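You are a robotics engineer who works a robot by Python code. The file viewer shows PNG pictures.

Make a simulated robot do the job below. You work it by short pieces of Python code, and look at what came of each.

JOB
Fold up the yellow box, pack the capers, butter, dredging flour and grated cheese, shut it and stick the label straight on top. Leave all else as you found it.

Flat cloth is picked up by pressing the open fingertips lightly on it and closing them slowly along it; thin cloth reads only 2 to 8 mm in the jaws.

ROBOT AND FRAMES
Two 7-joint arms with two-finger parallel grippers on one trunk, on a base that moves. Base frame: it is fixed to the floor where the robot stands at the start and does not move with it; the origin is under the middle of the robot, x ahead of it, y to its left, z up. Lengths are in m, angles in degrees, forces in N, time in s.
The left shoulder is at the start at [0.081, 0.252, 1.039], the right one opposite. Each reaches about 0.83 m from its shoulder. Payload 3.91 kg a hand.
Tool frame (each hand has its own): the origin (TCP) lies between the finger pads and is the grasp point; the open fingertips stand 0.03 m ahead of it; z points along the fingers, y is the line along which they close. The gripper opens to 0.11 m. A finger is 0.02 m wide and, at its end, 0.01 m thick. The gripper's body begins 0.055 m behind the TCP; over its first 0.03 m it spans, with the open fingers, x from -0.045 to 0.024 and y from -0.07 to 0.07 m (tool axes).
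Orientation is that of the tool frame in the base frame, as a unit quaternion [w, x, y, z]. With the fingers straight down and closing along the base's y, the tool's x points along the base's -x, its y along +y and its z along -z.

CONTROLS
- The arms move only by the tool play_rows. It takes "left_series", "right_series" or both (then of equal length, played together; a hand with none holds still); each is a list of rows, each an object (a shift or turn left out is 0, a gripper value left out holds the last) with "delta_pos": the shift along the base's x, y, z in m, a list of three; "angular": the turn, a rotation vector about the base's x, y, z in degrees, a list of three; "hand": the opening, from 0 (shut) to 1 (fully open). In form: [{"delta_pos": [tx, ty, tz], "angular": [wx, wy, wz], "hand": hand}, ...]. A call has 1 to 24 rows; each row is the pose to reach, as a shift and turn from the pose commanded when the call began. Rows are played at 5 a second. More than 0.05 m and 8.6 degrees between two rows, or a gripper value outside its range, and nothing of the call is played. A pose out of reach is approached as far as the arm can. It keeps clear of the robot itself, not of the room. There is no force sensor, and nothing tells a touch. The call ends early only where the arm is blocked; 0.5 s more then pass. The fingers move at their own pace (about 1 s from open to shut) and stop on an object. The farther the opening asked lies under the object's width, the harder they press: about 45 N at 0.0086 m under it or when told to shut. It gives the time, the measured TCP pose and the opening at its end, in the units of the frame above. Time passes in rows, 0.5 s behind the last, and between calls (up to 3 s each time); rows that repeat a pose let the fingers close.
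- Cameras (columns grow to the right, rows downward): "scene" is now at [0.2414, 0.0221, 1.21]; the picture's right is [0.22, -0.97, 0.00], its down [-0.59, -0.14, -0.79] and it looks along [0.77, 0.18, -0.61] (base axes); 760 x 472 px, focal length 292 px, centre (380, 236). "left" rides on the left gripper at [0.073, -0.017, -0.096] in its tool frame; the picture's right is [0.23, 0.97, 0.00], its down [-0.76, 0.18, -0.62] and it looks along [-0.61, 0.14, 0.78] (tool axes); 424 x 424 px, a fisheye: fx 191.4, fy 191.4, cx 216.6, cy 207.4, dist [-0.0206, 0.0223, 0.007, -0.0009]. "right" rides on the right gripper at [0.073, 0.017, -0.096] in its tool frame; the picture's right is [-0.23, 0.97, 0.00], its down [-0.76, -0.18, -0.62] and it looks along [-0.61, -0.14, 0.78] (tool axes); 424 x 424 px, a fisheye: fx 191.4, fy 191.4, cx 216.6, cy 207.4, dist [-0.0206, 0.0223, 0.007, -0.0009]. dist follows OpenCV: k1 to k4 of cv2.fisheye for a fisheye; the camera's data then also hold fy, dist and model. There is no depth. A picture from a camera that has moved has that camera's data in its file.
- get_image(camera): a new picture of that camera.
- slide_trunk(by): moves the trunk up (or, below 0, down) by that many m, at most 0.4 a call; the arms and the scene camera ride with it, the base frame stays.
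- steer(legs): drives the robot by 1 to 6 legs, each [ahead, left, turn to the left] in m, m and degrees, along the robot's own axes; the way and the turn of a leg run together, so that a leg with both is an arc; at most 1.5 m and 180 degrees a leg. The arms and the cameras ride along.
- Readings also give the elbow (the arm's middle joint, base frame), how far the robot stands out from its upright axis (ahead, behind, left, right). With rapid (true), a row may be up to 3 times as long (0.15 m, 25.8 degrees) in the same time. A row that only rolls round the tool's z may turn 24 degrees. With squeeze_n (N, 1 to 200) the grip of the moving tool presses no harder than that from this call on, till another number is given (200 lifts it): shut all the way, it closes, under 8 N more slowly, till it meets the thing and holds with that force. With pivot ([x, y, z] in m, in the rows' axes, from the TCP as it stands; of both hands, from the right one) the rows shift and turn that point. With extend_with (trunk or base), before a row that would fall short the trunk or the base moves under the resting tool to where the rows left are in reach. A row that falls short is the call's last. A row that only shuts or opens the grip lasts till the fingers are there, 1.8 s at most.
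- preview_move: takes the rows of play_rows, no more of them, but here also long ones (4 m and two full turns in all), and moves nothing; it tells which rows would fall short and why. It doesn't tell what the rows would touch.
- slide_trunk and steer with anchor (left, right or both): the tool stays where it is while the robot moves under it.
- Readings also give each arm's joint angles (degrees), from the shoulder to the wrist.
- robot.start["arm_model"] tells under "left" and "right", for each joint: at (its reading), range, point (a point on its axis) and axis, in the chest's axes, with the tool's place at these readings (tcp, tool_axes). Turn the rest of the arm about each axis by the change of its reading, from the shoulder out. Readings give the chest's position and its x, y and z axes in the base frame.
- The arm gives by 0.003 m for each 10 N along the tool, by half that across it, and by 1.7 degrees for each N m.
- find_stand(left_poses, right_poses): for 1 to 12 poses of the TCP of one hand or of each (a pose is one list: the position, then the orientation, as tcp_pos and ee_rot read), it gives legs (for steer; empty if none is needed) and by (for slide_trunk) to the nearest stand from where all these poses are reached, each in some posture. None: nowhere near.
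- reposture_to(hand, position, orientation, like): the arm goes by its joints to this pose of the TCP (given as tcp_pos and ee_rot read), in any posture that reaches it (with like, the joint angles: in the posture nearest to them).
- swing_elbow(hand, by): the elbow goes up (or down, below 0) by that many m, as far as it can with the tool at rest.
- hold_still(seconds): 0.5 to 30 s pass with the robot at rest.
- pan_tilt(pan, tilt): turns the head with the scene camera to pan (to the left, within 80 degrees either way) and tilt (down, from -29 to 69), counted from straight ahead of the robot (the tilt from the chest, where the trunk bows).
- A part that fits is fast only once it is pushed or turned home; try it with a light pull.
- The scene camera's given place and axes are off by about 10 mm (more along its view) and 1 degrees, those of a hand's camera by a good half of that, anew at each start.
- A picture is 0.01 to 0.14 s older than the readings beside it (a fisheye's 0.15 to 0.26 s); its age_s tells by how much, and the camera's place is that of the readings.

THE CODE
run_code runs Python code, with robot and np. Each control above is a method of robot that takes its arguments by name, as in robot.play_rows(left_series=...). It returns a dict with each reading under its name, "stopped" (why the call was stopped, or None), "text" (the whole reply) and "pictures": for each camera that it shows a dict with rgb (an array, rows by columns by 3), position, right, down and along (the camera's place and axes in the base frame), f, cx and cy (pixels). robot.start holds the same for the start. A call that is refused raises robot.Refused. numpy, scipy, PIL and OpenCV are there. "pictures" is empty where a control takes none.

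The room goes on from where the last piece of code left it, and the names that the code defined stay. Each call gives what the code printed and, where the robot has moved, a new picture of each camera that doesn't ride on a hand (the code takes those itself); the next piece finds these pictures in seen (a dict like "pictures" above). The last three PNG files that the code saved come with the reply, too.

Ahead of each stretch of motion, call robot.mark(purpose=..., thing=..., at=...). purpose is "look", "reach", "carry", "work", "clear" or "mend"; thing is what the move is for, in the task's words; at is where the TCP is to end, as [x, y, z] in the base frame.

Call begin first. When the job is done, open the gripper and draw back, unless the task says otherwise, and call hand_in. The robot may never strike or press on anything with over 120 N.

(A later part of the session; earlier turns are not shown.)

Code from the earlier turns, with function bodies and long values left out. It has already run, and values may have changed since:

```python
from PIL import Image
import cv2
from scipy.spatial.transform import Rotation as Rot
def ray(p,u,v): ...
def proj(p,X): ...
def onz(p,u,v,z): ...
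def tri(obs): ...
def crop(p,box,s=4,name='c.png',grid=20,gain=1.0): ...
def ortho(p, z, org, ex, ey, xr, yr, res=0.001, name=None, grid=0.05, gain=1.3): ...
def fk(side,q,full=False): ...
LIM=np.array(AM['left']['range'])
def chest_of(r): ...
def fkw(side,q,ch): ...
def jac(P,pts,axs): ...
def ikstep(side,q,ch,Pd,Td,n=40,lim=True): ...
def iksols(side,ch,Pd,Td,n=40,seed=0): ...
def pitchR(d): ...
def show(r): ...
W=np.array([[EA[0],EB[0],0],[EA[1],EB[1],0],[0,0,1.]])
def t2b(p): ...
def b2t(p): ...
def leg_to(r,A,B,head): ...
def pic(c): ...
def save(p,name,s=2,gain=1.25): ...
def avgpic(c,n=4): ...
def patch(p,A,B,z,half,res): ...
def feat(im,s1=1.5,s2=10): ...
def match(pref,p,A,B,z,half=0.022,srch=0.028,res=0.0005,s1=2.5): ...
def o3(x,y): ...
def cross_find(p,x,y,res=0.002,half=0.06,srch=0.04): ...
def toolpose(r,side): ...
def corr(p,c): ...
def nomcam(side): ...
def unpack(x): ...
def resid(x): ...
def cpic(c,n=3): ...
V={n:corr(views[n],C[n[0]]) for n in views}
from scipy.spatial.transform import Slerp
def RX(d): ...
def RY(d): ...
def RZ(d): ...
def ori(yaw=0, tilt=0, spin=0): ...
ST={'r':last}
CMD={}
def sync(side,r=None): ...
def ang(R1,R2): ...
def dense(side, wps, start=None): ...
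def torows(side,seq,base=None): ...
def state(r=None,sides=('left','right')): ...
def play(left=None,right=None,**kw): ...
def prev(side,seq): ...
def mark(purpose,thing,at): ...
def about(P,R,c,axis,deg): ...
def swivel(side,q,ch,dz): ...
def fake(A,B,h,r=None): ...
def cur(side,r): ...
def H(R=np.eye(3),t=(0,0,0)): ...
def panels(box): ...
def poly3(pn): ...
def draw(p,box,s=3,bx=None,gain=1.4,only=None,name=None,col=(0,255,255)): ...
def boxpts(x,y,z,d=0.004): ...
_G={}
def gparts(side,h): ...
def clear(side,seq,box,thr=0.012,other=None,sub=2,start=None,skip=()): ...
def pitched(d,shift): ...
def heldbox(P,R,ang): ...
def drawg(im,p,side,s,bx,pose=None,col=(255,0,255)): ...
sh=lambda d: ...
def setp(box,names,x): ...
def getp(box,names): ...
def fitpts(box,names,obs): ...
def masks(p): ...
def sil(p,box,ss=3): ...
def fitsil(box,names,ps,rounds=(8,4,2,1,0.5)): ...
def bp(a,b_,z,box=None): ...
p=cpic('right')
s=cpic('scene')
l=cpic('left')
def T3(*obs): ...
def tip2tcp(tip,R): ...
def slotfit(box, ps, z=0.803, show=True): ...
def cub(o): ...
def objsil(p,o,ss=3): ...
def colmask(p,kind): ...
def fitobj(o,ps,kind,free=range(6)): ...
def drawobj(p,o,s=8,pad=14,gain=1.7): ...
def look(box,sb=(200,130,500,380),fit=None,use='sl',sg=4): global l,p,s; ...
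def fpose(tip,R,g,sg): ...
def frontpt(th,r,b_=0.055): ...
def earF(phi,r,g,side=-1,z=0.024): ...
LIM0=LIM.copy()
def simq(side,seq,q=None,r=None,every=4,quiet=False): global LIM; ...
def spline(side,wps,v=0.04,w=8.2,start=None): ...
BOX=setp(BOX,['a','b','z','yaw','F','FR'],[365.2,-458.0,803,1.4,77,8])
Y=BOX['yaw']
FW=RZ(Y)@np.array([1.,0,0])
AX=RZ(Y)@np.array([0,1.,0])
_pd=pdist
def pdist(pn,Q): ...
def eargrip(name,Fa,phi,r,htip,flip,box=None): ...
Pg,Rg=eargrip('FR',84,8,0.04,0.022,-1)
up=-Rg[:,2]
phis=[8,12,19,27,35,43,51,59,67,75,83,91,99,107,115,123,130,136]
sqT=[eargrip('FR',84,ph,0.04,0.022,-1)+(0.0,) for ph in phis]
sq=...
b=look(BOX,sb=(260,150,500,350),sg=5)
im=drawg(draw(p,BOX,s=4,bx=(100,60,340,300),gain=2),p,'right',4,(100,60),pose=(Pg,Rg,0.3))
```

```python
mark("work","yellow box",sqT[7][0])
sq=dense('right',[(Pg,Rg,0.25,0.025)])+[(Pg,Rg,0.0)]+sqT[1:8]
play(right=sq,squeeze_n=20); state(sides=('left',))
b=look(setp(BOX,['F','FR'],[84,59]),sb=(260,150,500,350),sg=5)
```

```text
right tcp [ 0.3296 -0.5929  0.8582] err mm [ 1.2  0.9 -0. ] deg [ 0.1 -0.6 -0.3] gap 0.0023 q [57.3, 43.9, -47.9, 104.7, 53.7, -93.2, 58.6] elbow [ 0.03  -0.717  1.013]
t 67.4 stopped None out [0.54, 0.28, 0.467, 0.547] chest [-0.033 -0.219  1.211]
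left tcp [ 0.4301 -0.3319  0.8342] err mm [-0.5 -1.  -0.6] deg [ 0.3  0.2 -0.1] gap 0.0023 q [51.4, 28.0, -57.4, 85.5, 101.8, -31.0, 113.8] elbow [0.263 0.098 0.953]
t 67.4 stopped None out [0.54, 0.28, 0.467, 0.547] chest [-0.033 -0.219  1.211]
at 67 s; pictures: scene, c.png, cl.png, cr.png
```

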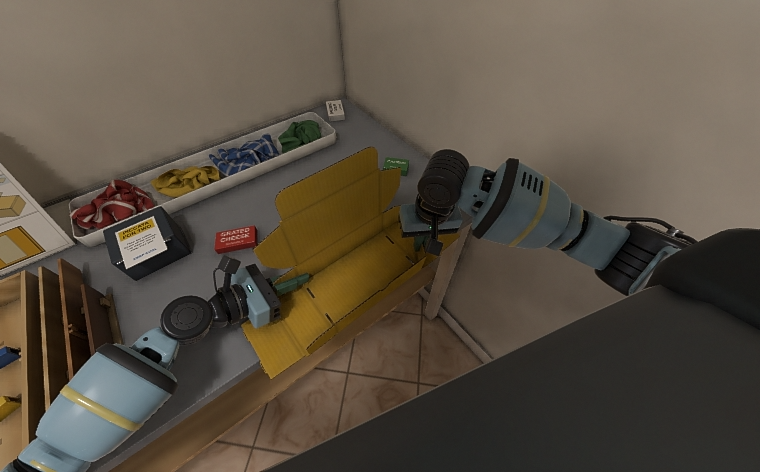

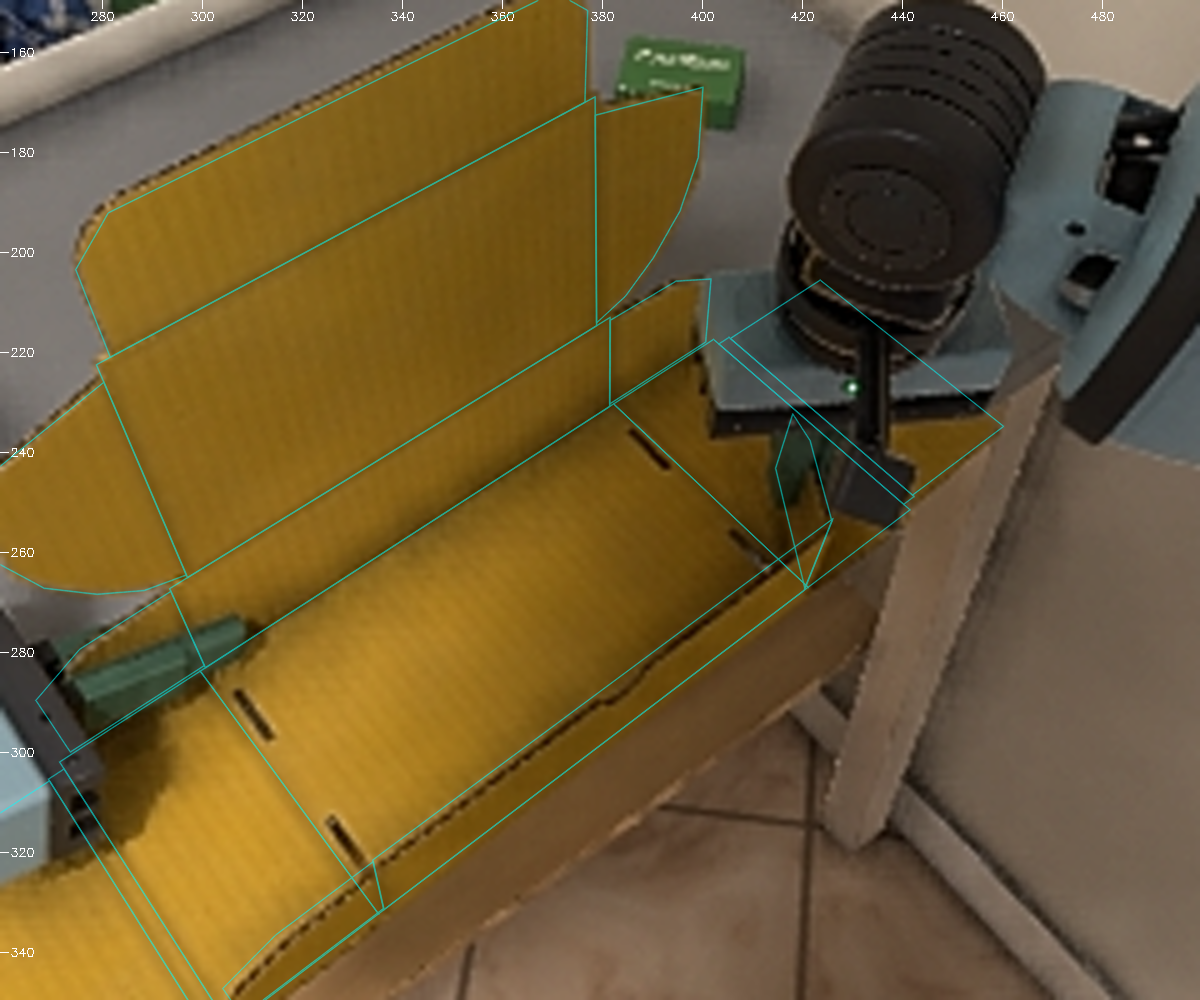

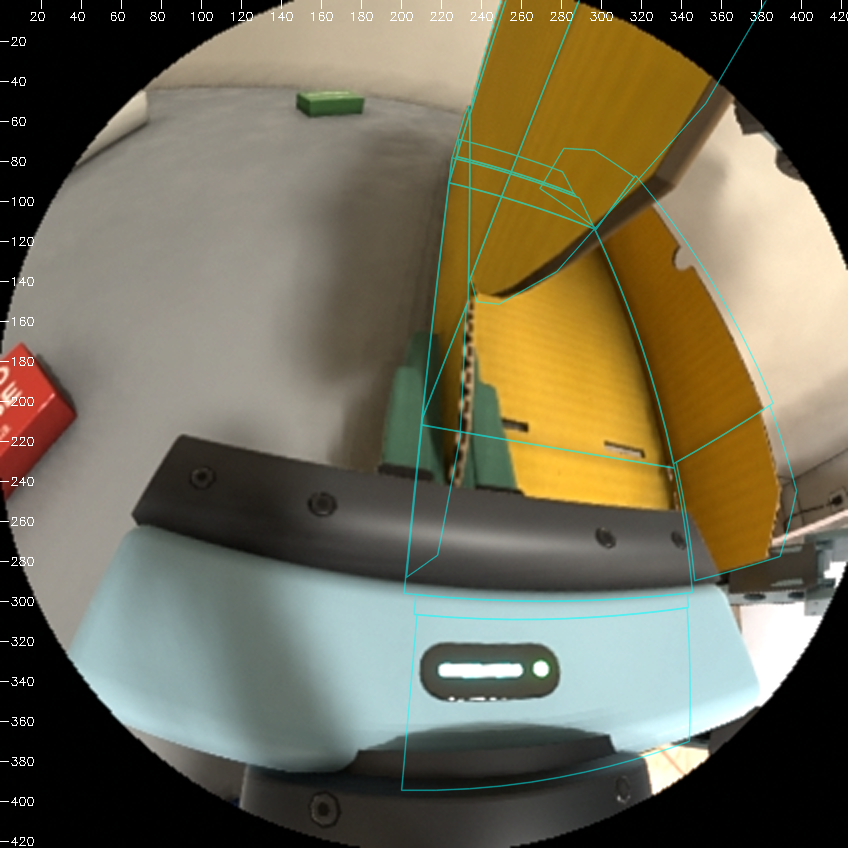

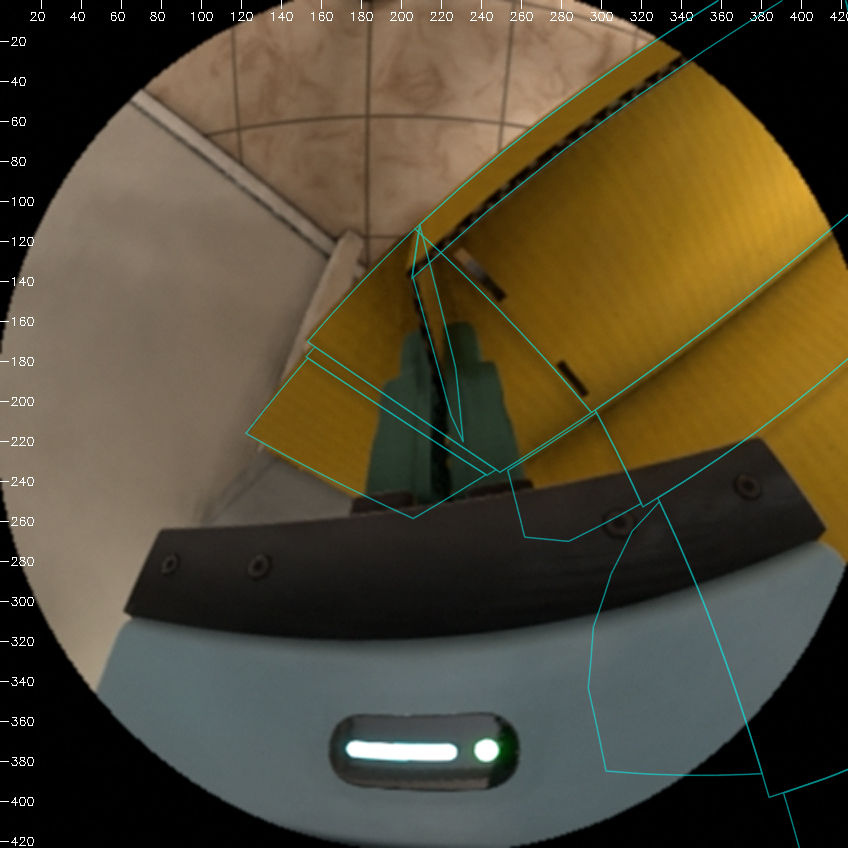

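```python
mark("work","yellow box",sqT[-1][0])
play(right=sqT[8:]); state(sides=('left',))
b=look(setp(BOX,['F','FR'],[84,136]),sb=(260,150,500,350),sg=5)
```

```text
right tcp [ 0.3239 -0.5434  0.8592] err mm [1.3 0.9 1.5] deg [ 0.  -0.2 -0.2] gap 0.0023 q [65.5, 43.7, -61.9, 108.5, 56.2, -90.0, -7.1] elbow [ 0.055 -0.724  1.038]
t 69.7 stopped None out [0.541, 0.28, 0.466, 0.539] chest [-0.033 -0.219  1.211]
left tcp [ 0.4301 -0.3326  0.8338] err mm [-0.5 -1.7 -1. ] deg [ 0.2  0.3 -0. ] gap 0.0023 q [51.3, 28.0, -57.4, 85.4, 101.8, -30.8, 113.9] elbow [0.262 0.099 0.955]
t 69.7 stopped None out [0.541, 0.28, 0.466, 0.539] chest [-0.033 -0.219  1.211]
at 70 s; pictures: scene, c.png, cl.png, cr.png
```

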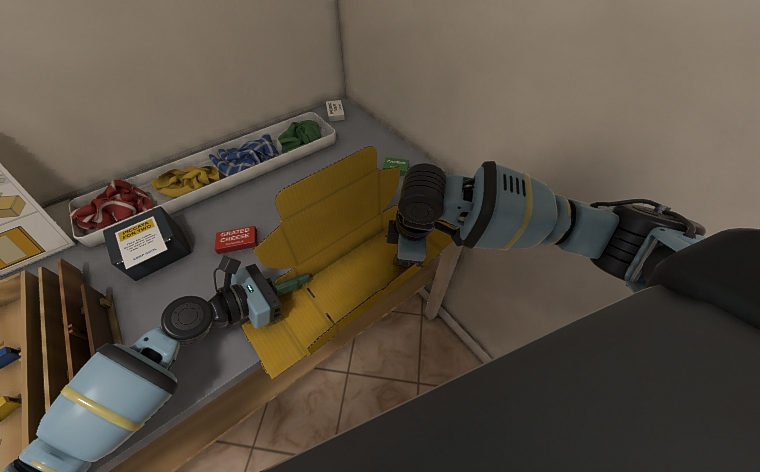

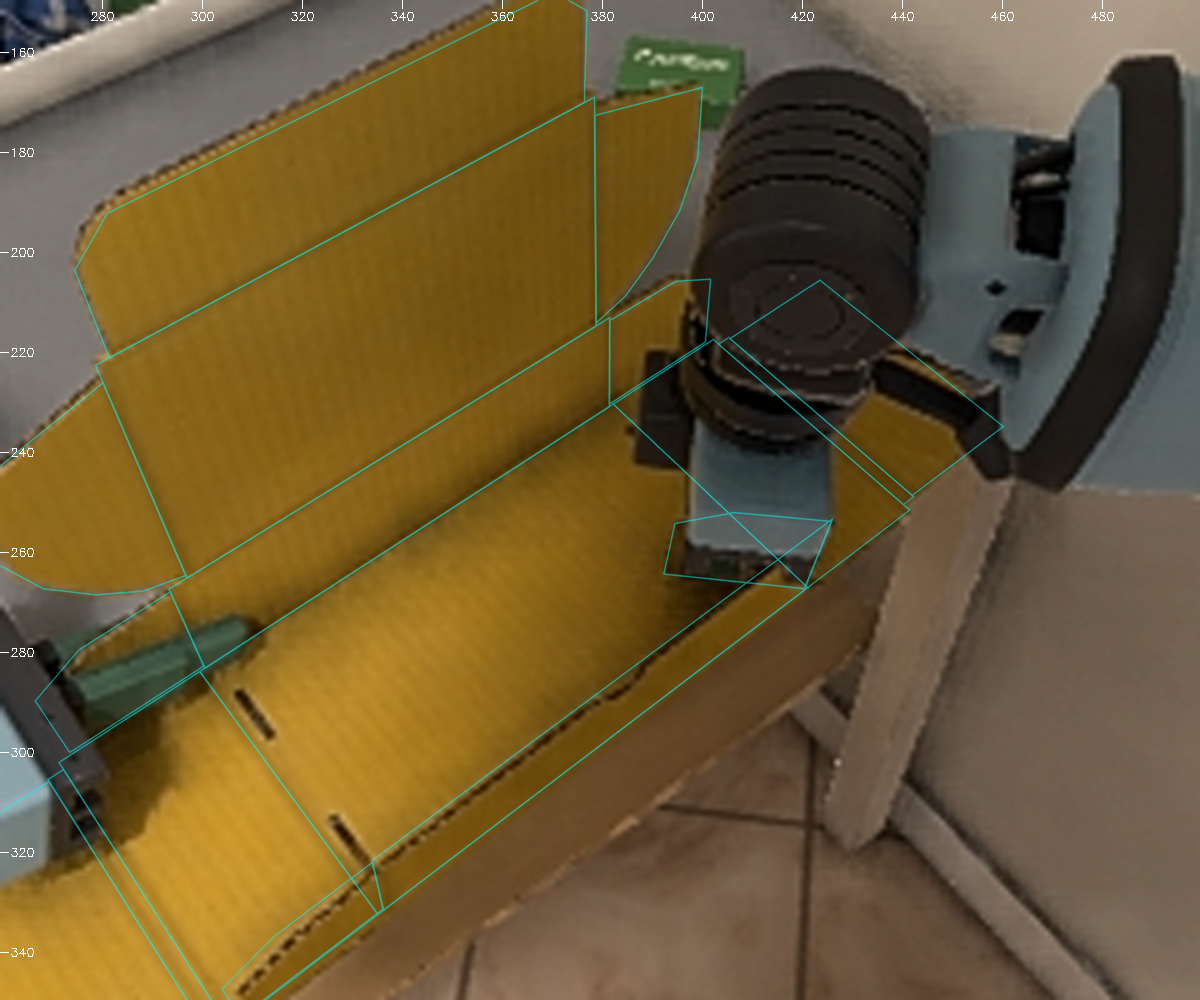

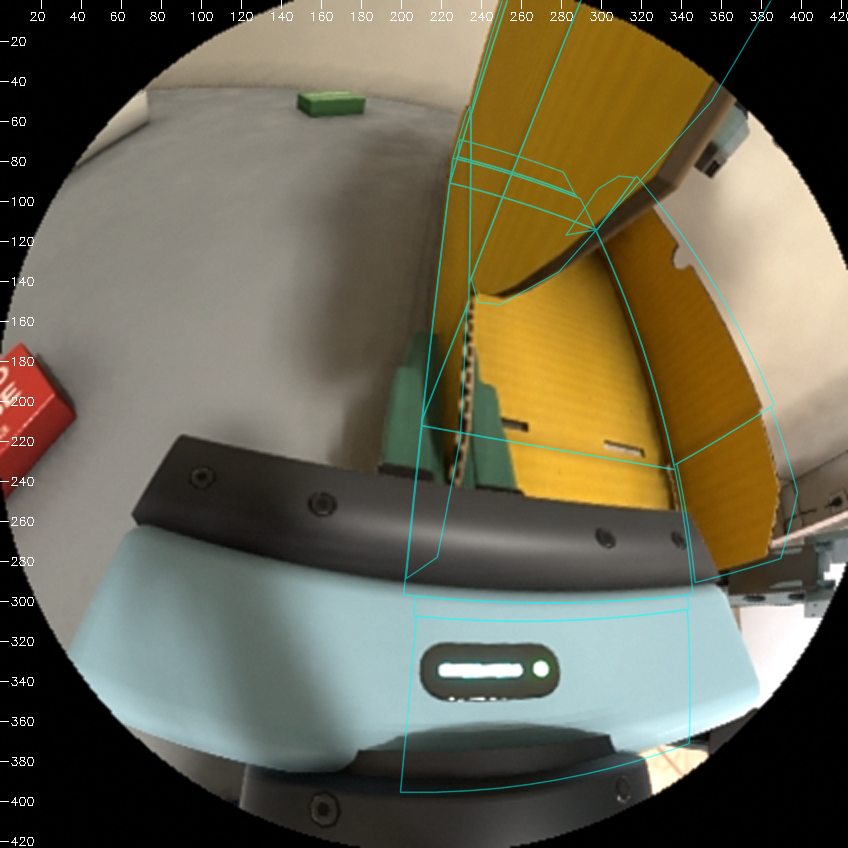

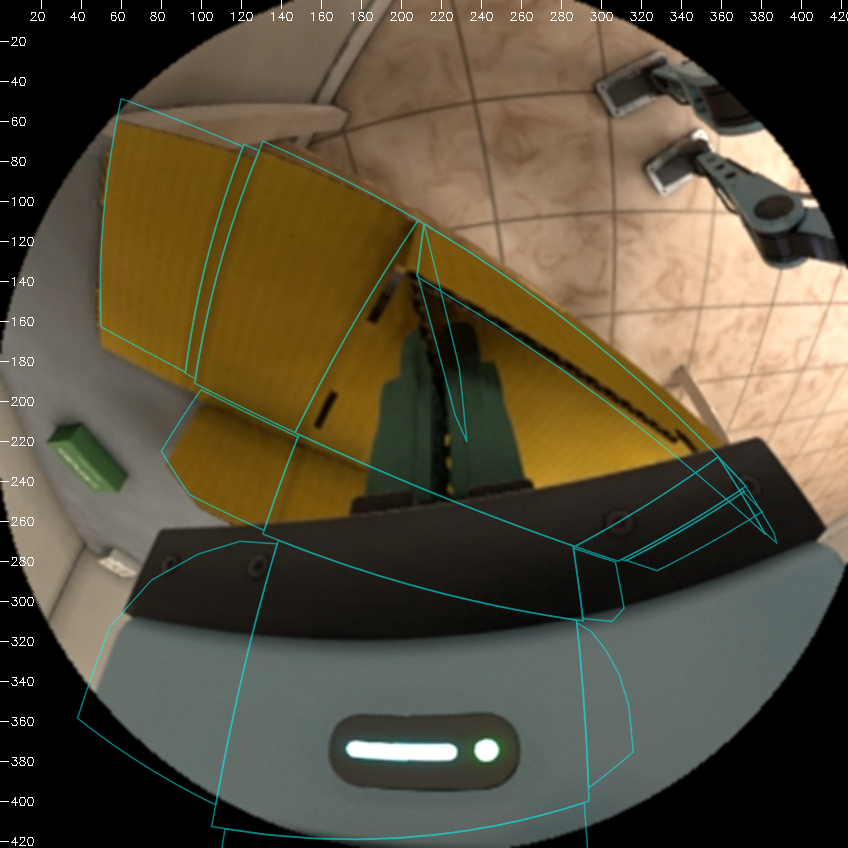

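```python
def eg(ph):
    P,R=eargrip('FR',84,ph,0.04,0.022,-1); t=np.radians(ph)
    return P-0.0015*(-(FW*np.cos(t)+AX*np.sin(t))+FW*0.99+AX*0.14)*min(1,(1 if ph>=136 else 1)),R
sq=[eg(ph)+(0.0,) for ph in (141,143,137,129,121,113,105,98,92)]
sq+=[sq[-1][:2]+(0.42,)]
mark("work","yellow box",sq[-1][0])
play(right=sq); state(sides=('left',))
def pdist(pn,Q): return _pd(pn,Q)-0.0015
BOX=setp(BOX,['z','F','FR'],[801.5,78,75])
b=look(BOX,sb=(260,150,500,350),sg=5); draw(p,BOX,s=4,bx=(100,60,340,300),gain=2,name='cr.png')
```

```text
right tcp [ 0.3336 -0.5718  0.8588] err mm [ 0.8 -1.1 -0.1] deg [ 0.   0.1 -0.1] gap 0.0455 q [61.4, 43.1, -54.0, 105.1, 55.0, -92.5, 29.8] elbow [ 0.04  -0.719  1.023]
t 72.1 stopped None out [0.541, 0.28, 0.468, 0.541] chest [-0.032 -0.22   1.21 ]
left tcp [ 0.4318 -0.331   0.8351] err mm [ 1.2 -0.1  0.3] deg [0.3 0.1 0.1] gap 0.0023 q [51.3, 28.3, -57.2, 85.6, 101.8, -30.8, 113.8] elbow [0.263 0.103 0.956]
t 72.1 stopped None out [0.541, 0.28, 0.468, 0.541] chest [-0.032 -0.22   1.21 ]
at 72 s; pictures: scene, c.png, cl.png, cr.png
```

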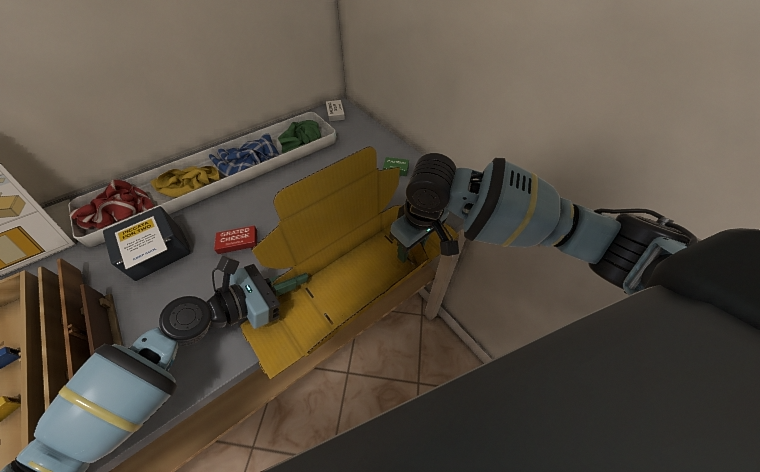

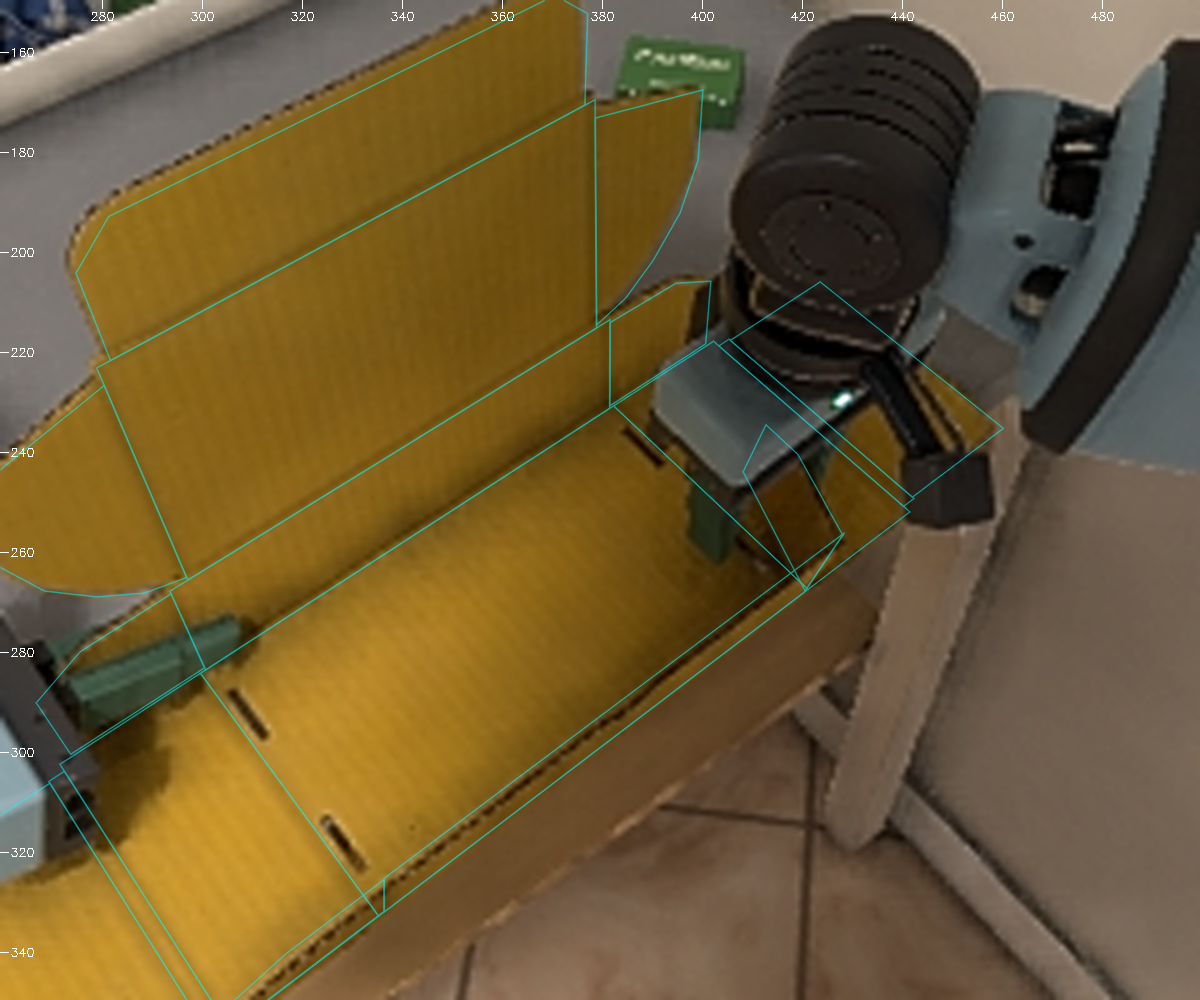

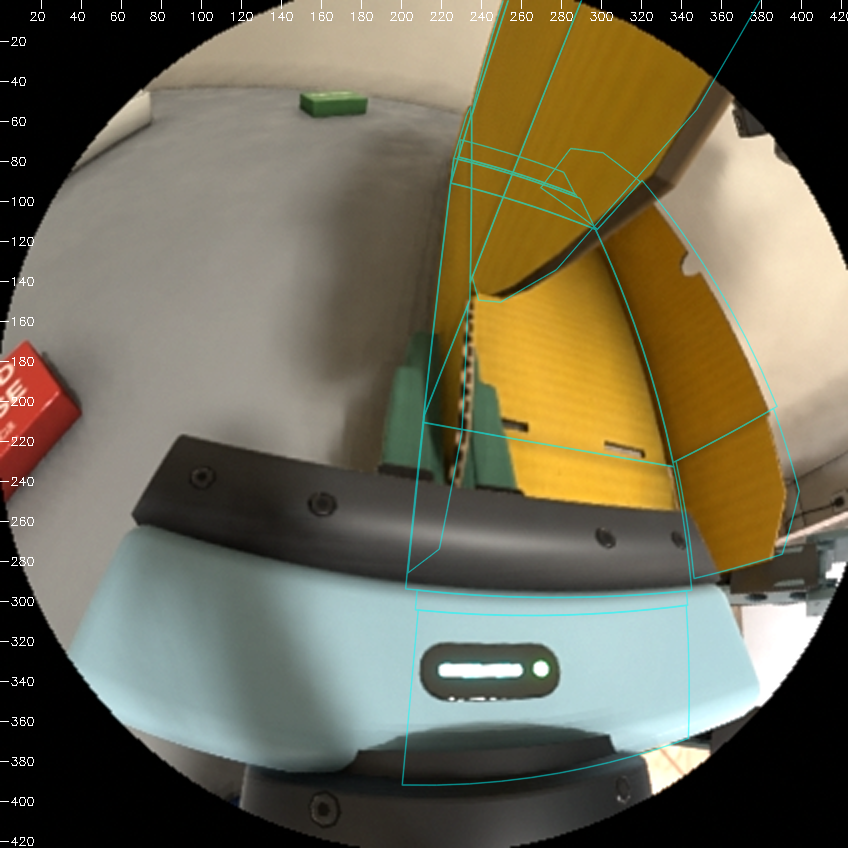

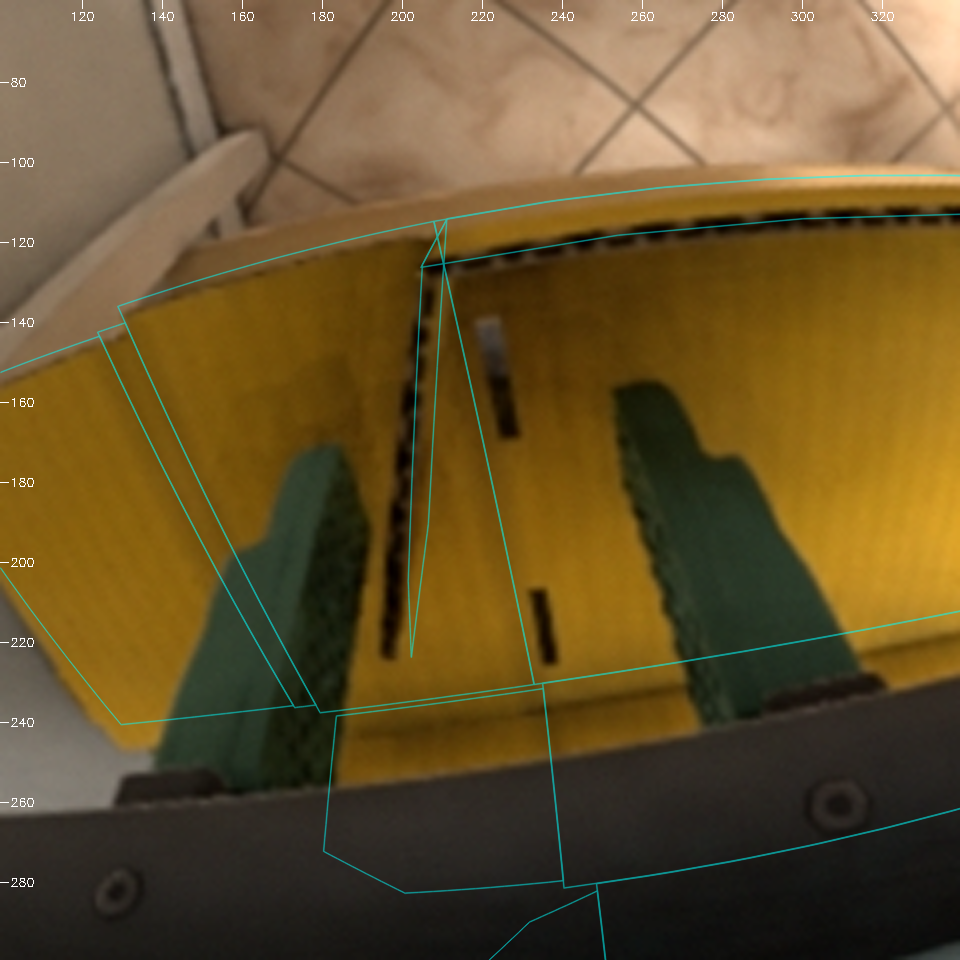

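```python
def slotpos(p,box,z,a,b_):
    X=bp(a,b_,0,box); im=patch(p,X[0],X[1],z,0.026,0.0005).astype(np.float32); y=(im[...,0]-im[...,2]); y=y/np.median(y)
    T=np.ones((76,24),np.float32); T[10:66,8:16]=0
    c=cv2.matchTemplate(cv2.GaussianBlur(y,(0,0),1),cv2.GaussianBlur(T,(0,0),2),cv2.TM_CCOEFF_NORMED)[:,24:-24]; i,j=np.unravel_index(c.argmax(),c.shape)
    Q=np.array([X[0]-(i-(c.shape[0]-1)/2)*0.0005,X[1]-(j-(c.shape[1]-1)/2)*0.0005,z]); return Q,c.max()
for a in (-0.0355,0.0355):
  for b_ in (-0.1105,0.1105):
    print(a,b_,bp(a,b_,0)[:2],[(n,np.round((lambda q:q[0][:2])(slotpos(q,BOX,0.8025,a,b_)),4),round(float(slotpos(q,BOX,0.8025,a,b_)[1]),2)) for n,q in (('s',s),('r',p),('l',l)) if slotpos(q,BOX,0.8025,a,b_)[1]>0.65])
print(b2t(p['position']),b2t(s['position']))
```

```text
-0.0355 -0.1105 [ 0.3324 -0.5693] [('r', array([ 0.3352, -0.5681]), 0.89)]
-0.0355 0.1105 [ 0.327  -0.3484] [('s', array([ 0.3268, -0.3487]), 0.91), ('l', array([ 0.3293, -0.3472]), 0.95)]
0.0355 -0.1105 [ 0.4034 -0.5676] [('s', array([ 0.4066, -0.5668]), 0.8), ('r', array([ 0.4106, -0.5668]), 0.91)]
0.0355 0.1105 [ 0.398  -0.3467] [('s', array([ 0.4012, -0.3469]), 0.89), ('r', array([ 0.4052, -0.3409]), 0.7)]
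[ 0.2598 -0.5655  0.9411] [ 0.0875 -0.2928  1.3621]
at 72 s; pictures: none, as the robot has not moved
```

```python
BOX=setp(BOX,['a','b','z','yaw','pitch','F','K','FR'],[366.3,-457.7,802.7,1.4,-2.3,80,87.7,72])
def inside(pl,L):
    pl=np.array(pl); sg=np.array([(pl[(i+1)%len(pl)]-pl[i])[0]*(L[:,1]-pl[i][1])-(pl[(i+1)%len(pl)]-pl[i])[1]*(L[:,0]-pl[i][0]) for i in range(len(pl))]); return (sg>=0).all(0)|(sg<=0).all(0)
FD=np.vstack([boxpts((-.01,.01),(0,.009),(.01,.03),.0015),boxpts((-.011,.011),(0,.015),(-.055,.01),.0015)])
def pushpose(box,name,R,g,sg,pt,gap=0.0):
    # finger (its middle, 10 mm above the tip) is set against the outer face of the panel at pt (panel x, y)
    M,pl=panels(box)[name]; F_=(FD+[0,g/2,0])*[1,sg,1]; ref=np.array([0,sg*(g/2+0.005),0.02])
    P=M[:3,:3]@np.array([pt[0],pt[1],0])+M[:3,3]-R@ref
    L=((F_@R.T+P)-M[:3,3])@M[:3,:3]; m=inside(pl,L)
    over=L[m,2].max() if m.any() else 0.01
    return (P-M[:3,2]*(over+0.0015+gap),R,g/0.11)
def lean(R,d): return RZ(Y)@RX(d)@RZ(-Y)@R
planK=[(0,20,12,0.05),(18,20,10,0.05),(38,20,7,0.048),(58,20,4,0.047),(78,20,2,0.046),(98,20,0,0.046),(115,20,0,0.046),(129,20,0,0.046),(139,20,0,0.046)]
def kpose(ph,t,ln,r,gap=0): return pushpose(setp(BOX,['KR'],[ph]),'KR',lean(ori(Y,t,0),ln),0.11,1,(r,0.03),gap)
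sqK=[kpose(*q) for q in planK]
k0=kpose(0,20,12,0.05,0.007)
c0=CMD['right']
sqA=spline('right',[(c0[0]+[-0.004,-0.004,0.052],ori(Y,9,0),0.5,0.03),(k0[0]+[-0.05,-0.02,0.04],lean(ori(Y,17,0),6),1.0),(k0[0]-AX*0.03,k0[1],1.0,0.03),k0+(0.02,)])
clear('right',sqA,BOX,thr=0.01); print('--')
clear('right',sqK,[setp(BOX,['KR'],[q[0]]) for q in planK],start=sqK[0],sub=1,thr=0.015)
simq('right',sqA+sqK,every=3); prev('right',sqA+sqK)
```

```text
0 [ 0.329 -0.572  0.896] f-:FR 4
6 [ 0.438 -0.707  0.863] f+:KR 2
7 [ 0.461 -0.711  0.844] f+:KR 3 f-:table 0
8 [ 0.463 -0.705  0.841] f-:table 0
9 [ 0.463 -0.681  0.841] f+:KR 5 f-:table 0
--
0 [ 0.456 -0.681  0.841] body:DR 11 f+:KR -1 f+:DR 13 f-:table 0
1 [ 0.439 -0.686  0.844] body:DR 12 f+:KR -1 f-:table 1
2 [ 0.42  -0.682  0.847] body:DR 4 f+:KR -1 f-:table 7
3 [ 0.403 -0.672  0.85 ] body:DR 12 f+:KR -1 f-:table 14
4 [ 0.39  -0.655  0.852] f+:KR -1 f-:IR 14
5 [ 0.384 -0.636  0.854] f+:KR -1
6 [ 0.384 -0.623  0.854] f+:KR -1
7 [ 0.387 -0.612  0.854] f+:KR -1
8 [ 0.39  -0.604  0.854] f+:KR -1
2 [ 0.339 -0.598  0.908] [ 63.  48. -49. 109.  59. -91.  30.] elbow [ 0.03 -0.74  1.04] wrist [ 0.3  -0.6   1.09] 
5 [ 0.412 -0.701  0.882] [ 66.  45. -45.  81.  64. -78.   6.] elbow [ 0.05 -0.73  1.05] wrist [ 0.36 -0.72  1.06] 
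8 [ 0.463 -0.705  0.841] [ 69.  35. -44.  59.  67. -70.  -6.] elbow [ 0.1  -0.7   1.04] wrist [ 0.4  -0.74  1.02] 
11 [ 0.439 -0.686  0.844] [ 65.  40. -45.  72.  64. -71.   2.] elbow [ 0.07 -0.71  1.03] wrist [ 0.37 -0.72  1.02] 
14 [ 0.39  -0.655  0.852] [ 59.  47. -48.  93.  54. -73.  17.] elbow [ 0.02 -0.73  1.03] wrist [ 0.33 -0.66  1.03] 
17 [ 0.387 -0.612  0.854] [ 59.  44. -50.  99.  49. -77.  24.] elbow [ 0.03 -0.72  1.02] wrist [ 0.32 -0.61  1.03] 
18 [ 0.39  -0.604  0.854] [ 59.  43. -50.  99.  48. -78.  25.] elbow [ 0.04 -0.72  1.02] wrist [ 0.33 -0.61  1.03] 
elbow most right -0.743
every row is in reach
at 72 s; pictures: scene
```

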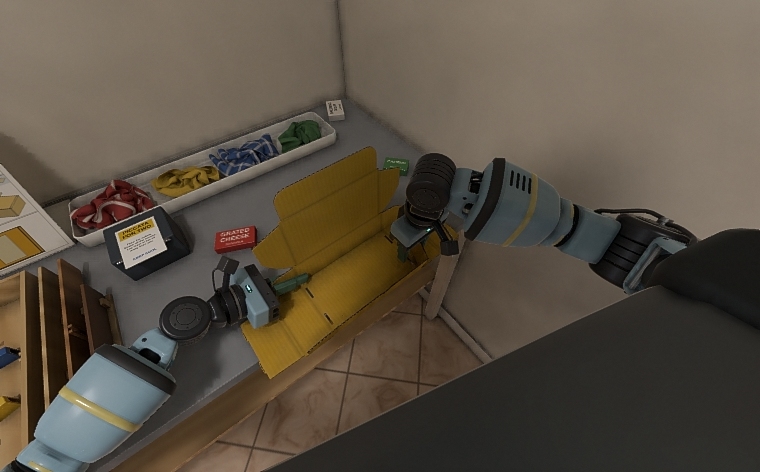

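```python
def kpose(ph,t,ln,r,gap=0): return pushpose(setp(BOX,['KR'],[ph]),'KR',lean(ori(Y,t,0),ln),0.11,1,(r,0.034),gap)
planK=[(0,26,6,0.051),(18,28,6,0.051),(38,30,5,0.05),(58,28,3,0.048),(78,25,1,0.046),(98,22,0,0.046),(115,20,0,0.046),(129,20,0,0.046),(139,20,0,0.046)]
sqK=[kpose(*q) for q in planK]
k0=kpose(0,26,6,0.051,0.006)
sqA=spline('right',[(c0[0]+[-0.006,-0.002,0.052],ori(Y,9,0),0.55,0.03),(k0[0]+[-0.06,-0.034,0.04],lean(ori(Y,20,0),3),1.0),(k0[0]-AX*0.034,k0[1],1.0,0.03),k0+(0.02,)])
clear('right',sqA,BOX,thr=0.01); print('--')
clear('right',sqK,[setp(BOX,['KR'],[q[0]]) for q in planK],start=sqK[0],sub=1,thr=0.015)
simq('right',sqA+sqK,every=3); prev('right',sqA+sqK)
```

```text
0 [ 0.328 -0.571  0.892] f-:FR 4
10 [ 0.463 -0.703  0.851] f+:KR 9
11 [ 0.462 -0.681  0.851] f+:KR 4 body:DR 1 f+:DR 7
--
0 [ 0.456 -0.681  0.851] body:DR 2 f+:KR -1 f+:DR 6 f-:table 13
1 [ 0.439 -0.687  0.851] body:DR 6 f+:KR -1 f-:table 13
2 [ 0.418 -0.685  0.851] body:DR 11 f+:KR -1 f-:table 15
3 [ 0.4   -0.673  0.854] f+:KR -1
4 [ 0.389 -0.655  0.857] f+:KR -1
5 [ 0.384 -0.636  0.858] f+:KR -1
6 [ 0.384 -0.623  0.858] f+:KR -1
7 [ 0.387 -0.612  0.858] f+:KR -1
8 [ 0.39  -0.604  0.858] f+:KR -1
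2 [ 0.331 -0.586  0.91 ] [ 63.  48. -49. 112.  58. -93.  32.] elbow [ 0.03 -0.74  1.04] wrist [ 0.29 -0.59  1.1 ] 
5 [ 0.383 -0.699  0.897] [ 63.  51. -45.  92.  62. -79.  12.] elbow [ 0.02 -0.75  1.06] wrist [ 0.32 -0.71  1.08] 
8 [ 0.452 -0.715  0.859] [ 66.  41. -45.  71.  61. -68.   1.] elbow [ 0.07 -0.72  1.04] wrist [ 0.37 -0.73  1.03] 
11 [ 0.462 -0.681  0.851] [ 65.  38. -46.  74.  58. -65.   5.] elbow [ 0.07 -0.71  1.03] wrist [ 0.38 -0.7   1.02] 
14 [ 0.418 -0.685  0.851] [ 57.  47. -43.  87.  57. -61.  10.] elbow [ 0.02 -0.73  1.02] wrist [ 0.32 -0.7   1.02] 
17 [ 0.384 -0.636  0.858] [ 57.  47. -47.  99.  50. -74.  22.] elbow [ 0.02 -0.73  1.02] wrist [ 0.31 -0.64  1.03] 
20 [ 0.39  -0.604  0.858] [ 59.  43. -49.  99.  48. -78.  25.] elbow [ 0.04 -0.72  1.02] wrist [ 0.33 -0.61  1.04] 
elbow most right -0.75
every row is in reach
at 72 s; pictures: scene
```

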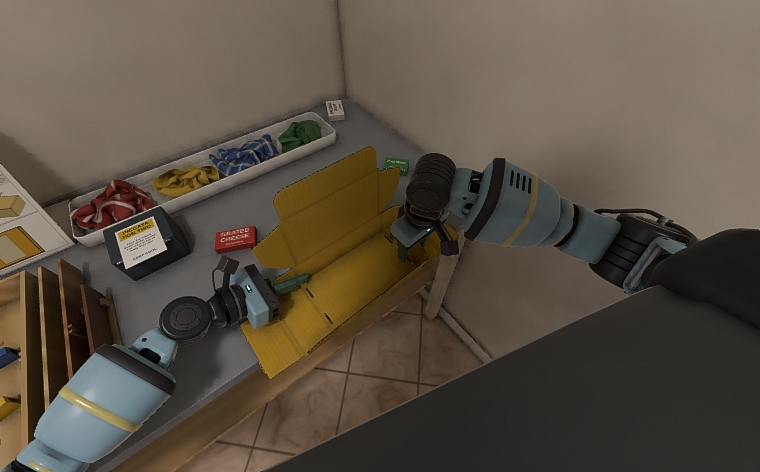

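```python
for sd in ('left','right'):
    _G[sd]['body']=np.vstack([boxpts((-.025,.024),(-.07,.07),(-.115,-.055),.005),boxpts((-.045,-.02),(-.025,.025),(-.105,-.055),.005),boxpts((-.045,.045),(-.045,.045),(-.25,-.115),.01)])
planK=[(0,26,6,0.056),(18,28,6,0.054),(38,29,5,0.051),(58,28,3,0.049),(78,25,1,0.047),(98,22,0,0.046),(115,20,0,0.046),(129,20,0,0.046),(139,20,0,0.046)]
sqK=[kpose(*q) for q in planK]
k0=kpose(0,26,6,0.056,0.006)
sqA=spline('right',[(c0[0]+[-0.006,-0.002,0.052],ori(Y,9,0),0.55,0.03),(k0[0]+[-0.06,-0.03,0.04],lean(ori(Y,20,0),3),1.0),(k0[0]-AX*0.03,k0[1],1.0,0.03),k0+(0.02,)])
clear('right',sqA,BOX,thr=0.01); clear('right',sqK[:3],[setp(BOX,['KR'],[q[0]]) for q in planK],start=sqK[0],sub=1,thr=0.015)
mark("reach","yellow box",k0[0])
play(right=sqA)
b=look(BOX,sb=(300,130,500,300),sg=6); draw(p,BOX,s=3,bx=(100,60,424,340),gain=2,name='cr.png')
```

```text
0 [ 0.328 -0.571  0.892] f-:FR 4
10 [ 0.462 -0.708  0.851] f+:KR 10
11 [ 0.461 -0.686  0.851] f+:KR 4 body:DR 6
0 [ 0.455 -0.686  0.851] body:DR 6 f+:KR -1 f+:DR 11 f-:table 13
1 [ 0.438 -0.69   0.851] body:DR 14 f+:KR -1 f-:table 13
2 [ 0.417 -0.686  0.852] f+:KR -1 f-:table 15
right tcp [ 0.4618 -0.6859  0.8501] err mm [ 0.5  0.1 -0.9] deg [-0.3 -0.   0.2] gap 0.1101 q [64.9, 38.6, -45.0, 73.2, 58.6, -65.7, 3.8] elbow [ 0.071 -0.707  1.027]
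t 75.1 stopped None out [0.663, 0.28, 0.468, 0.521] chest [-0.032 -0.22   1.21 ]
at 75 s; pictures: scene, c.png, cl.png, cr.png
```

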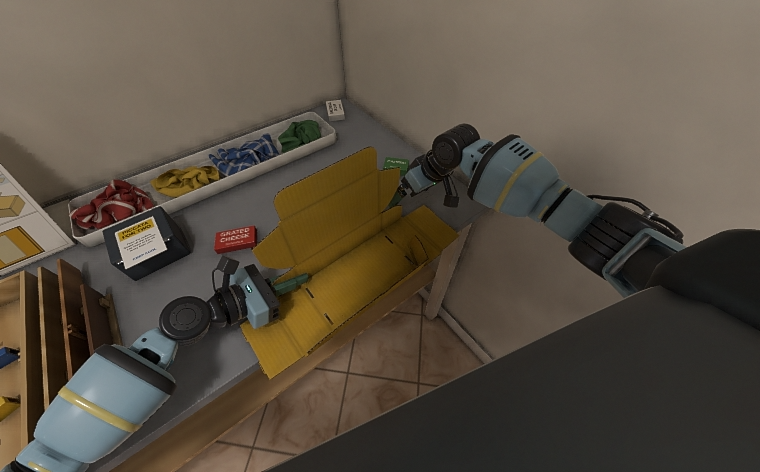

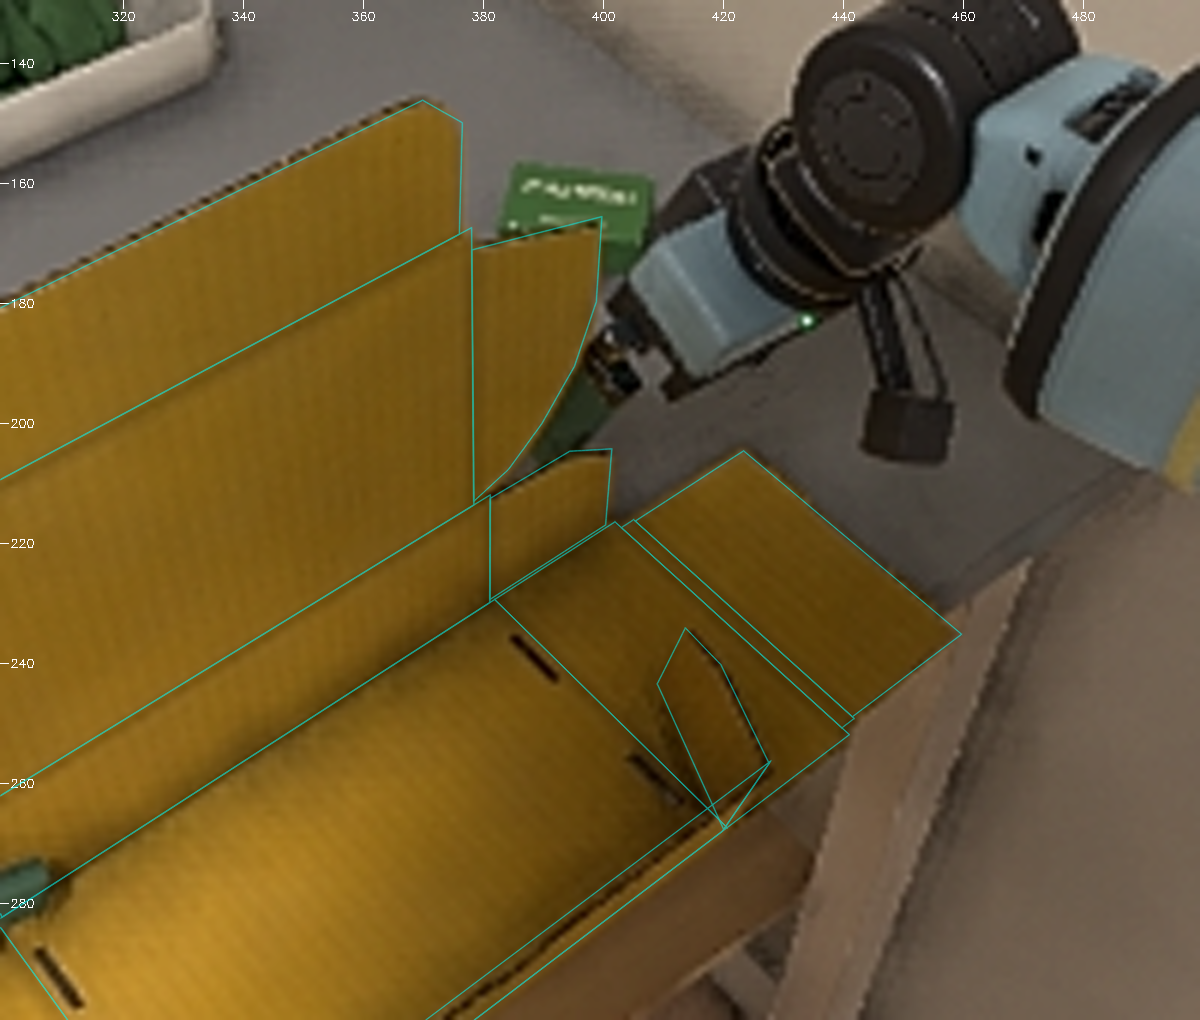

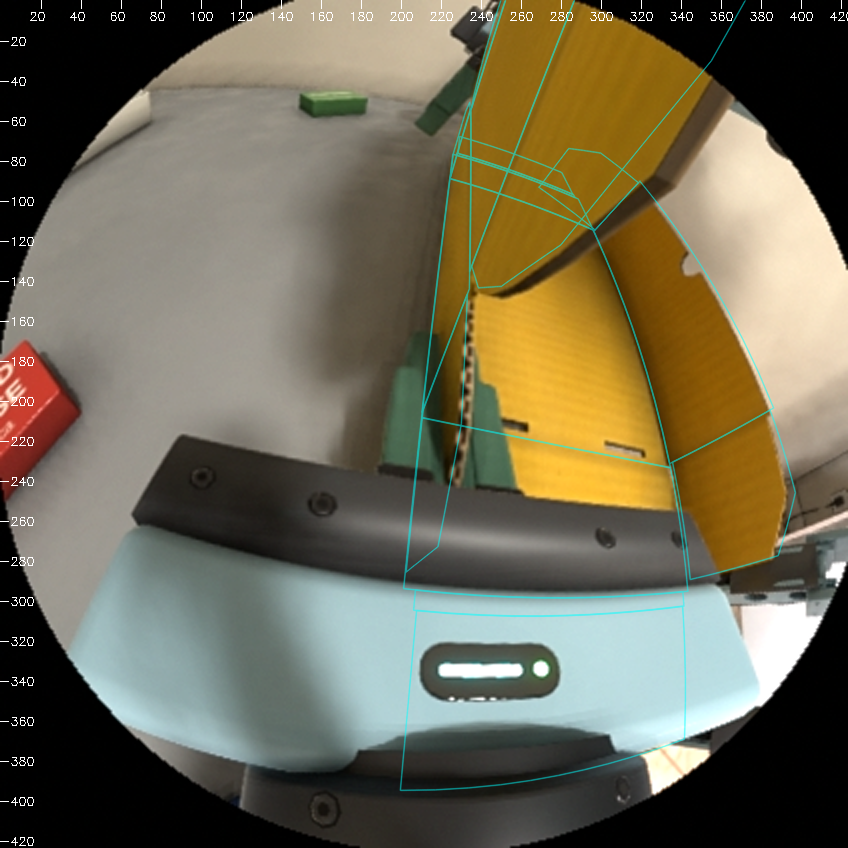

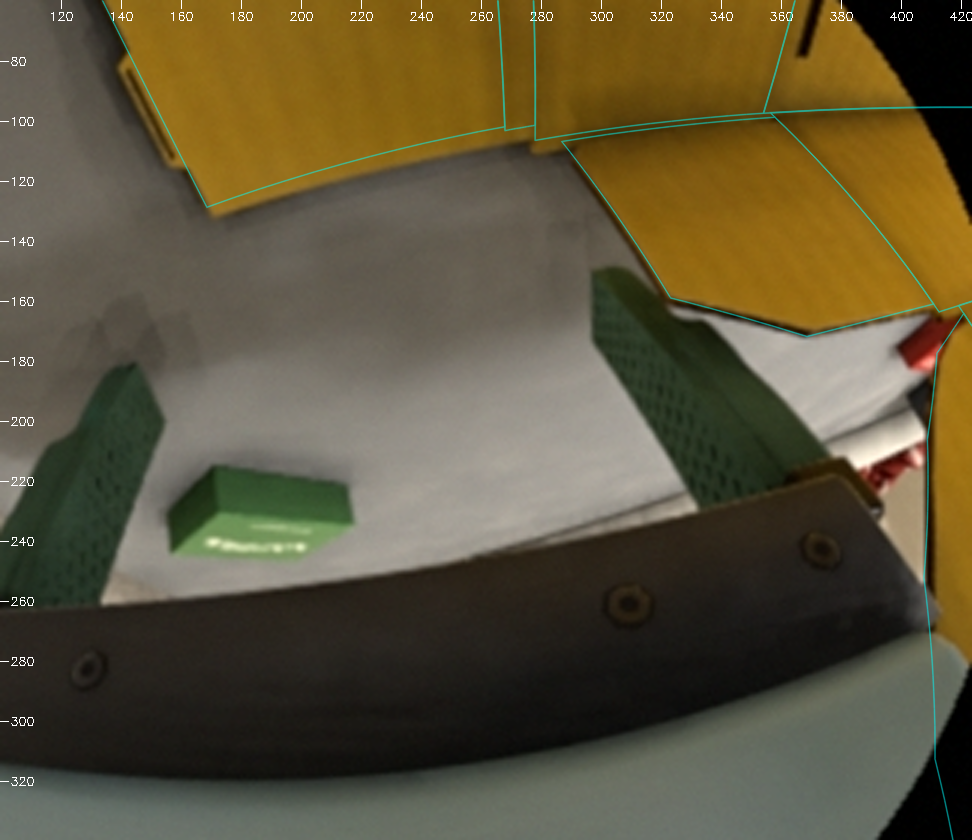

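```python
V['rc']=p
mark("work","yellow box",sqK[-1][0])
play(right=sqK[:4]); state(sides=('left',))
b=look(setp(BOX,['KR'],[58]),sb=(300,130,500,300),sg=6); draw(p,b,s=3,bx=(100,20,424,300),gain=2,name='cr.png')
```

```text
right tcp [ 0.3983 -0.6745  0.8524] err mm [-0.8 -0.9 -1.5] deg [ 0.   0.1 -0. ] gap 0.11 q [55.7, 49.2, -44.7, 93.4, 54.4, -63.7, 15.0] elbow [ 0.005 -0.737  1.026]
t 76.4 stopped None out [0.6, 0.28, 0.468, 0.57] chest [-0.032 -0.22   1.21 ]
left tcp [ 0.4311 -0.3309  0.8349] err mm [0.5 0.  0.1] deg [ 0.5  0.1 -0.4] gap 0.0025 q [51.5, 28.2, -57.2, 85.5, 102.0, -31.3, 113.5] elbow [0.261 0.101 0.954]
t 76.4 stopped None out [0.6, 0.28, 0.468, 0.57] chest [-0.032 -0.22   1.21 ]
at 76 s; pictures: scene, c.png, cl.png, cr.png
```

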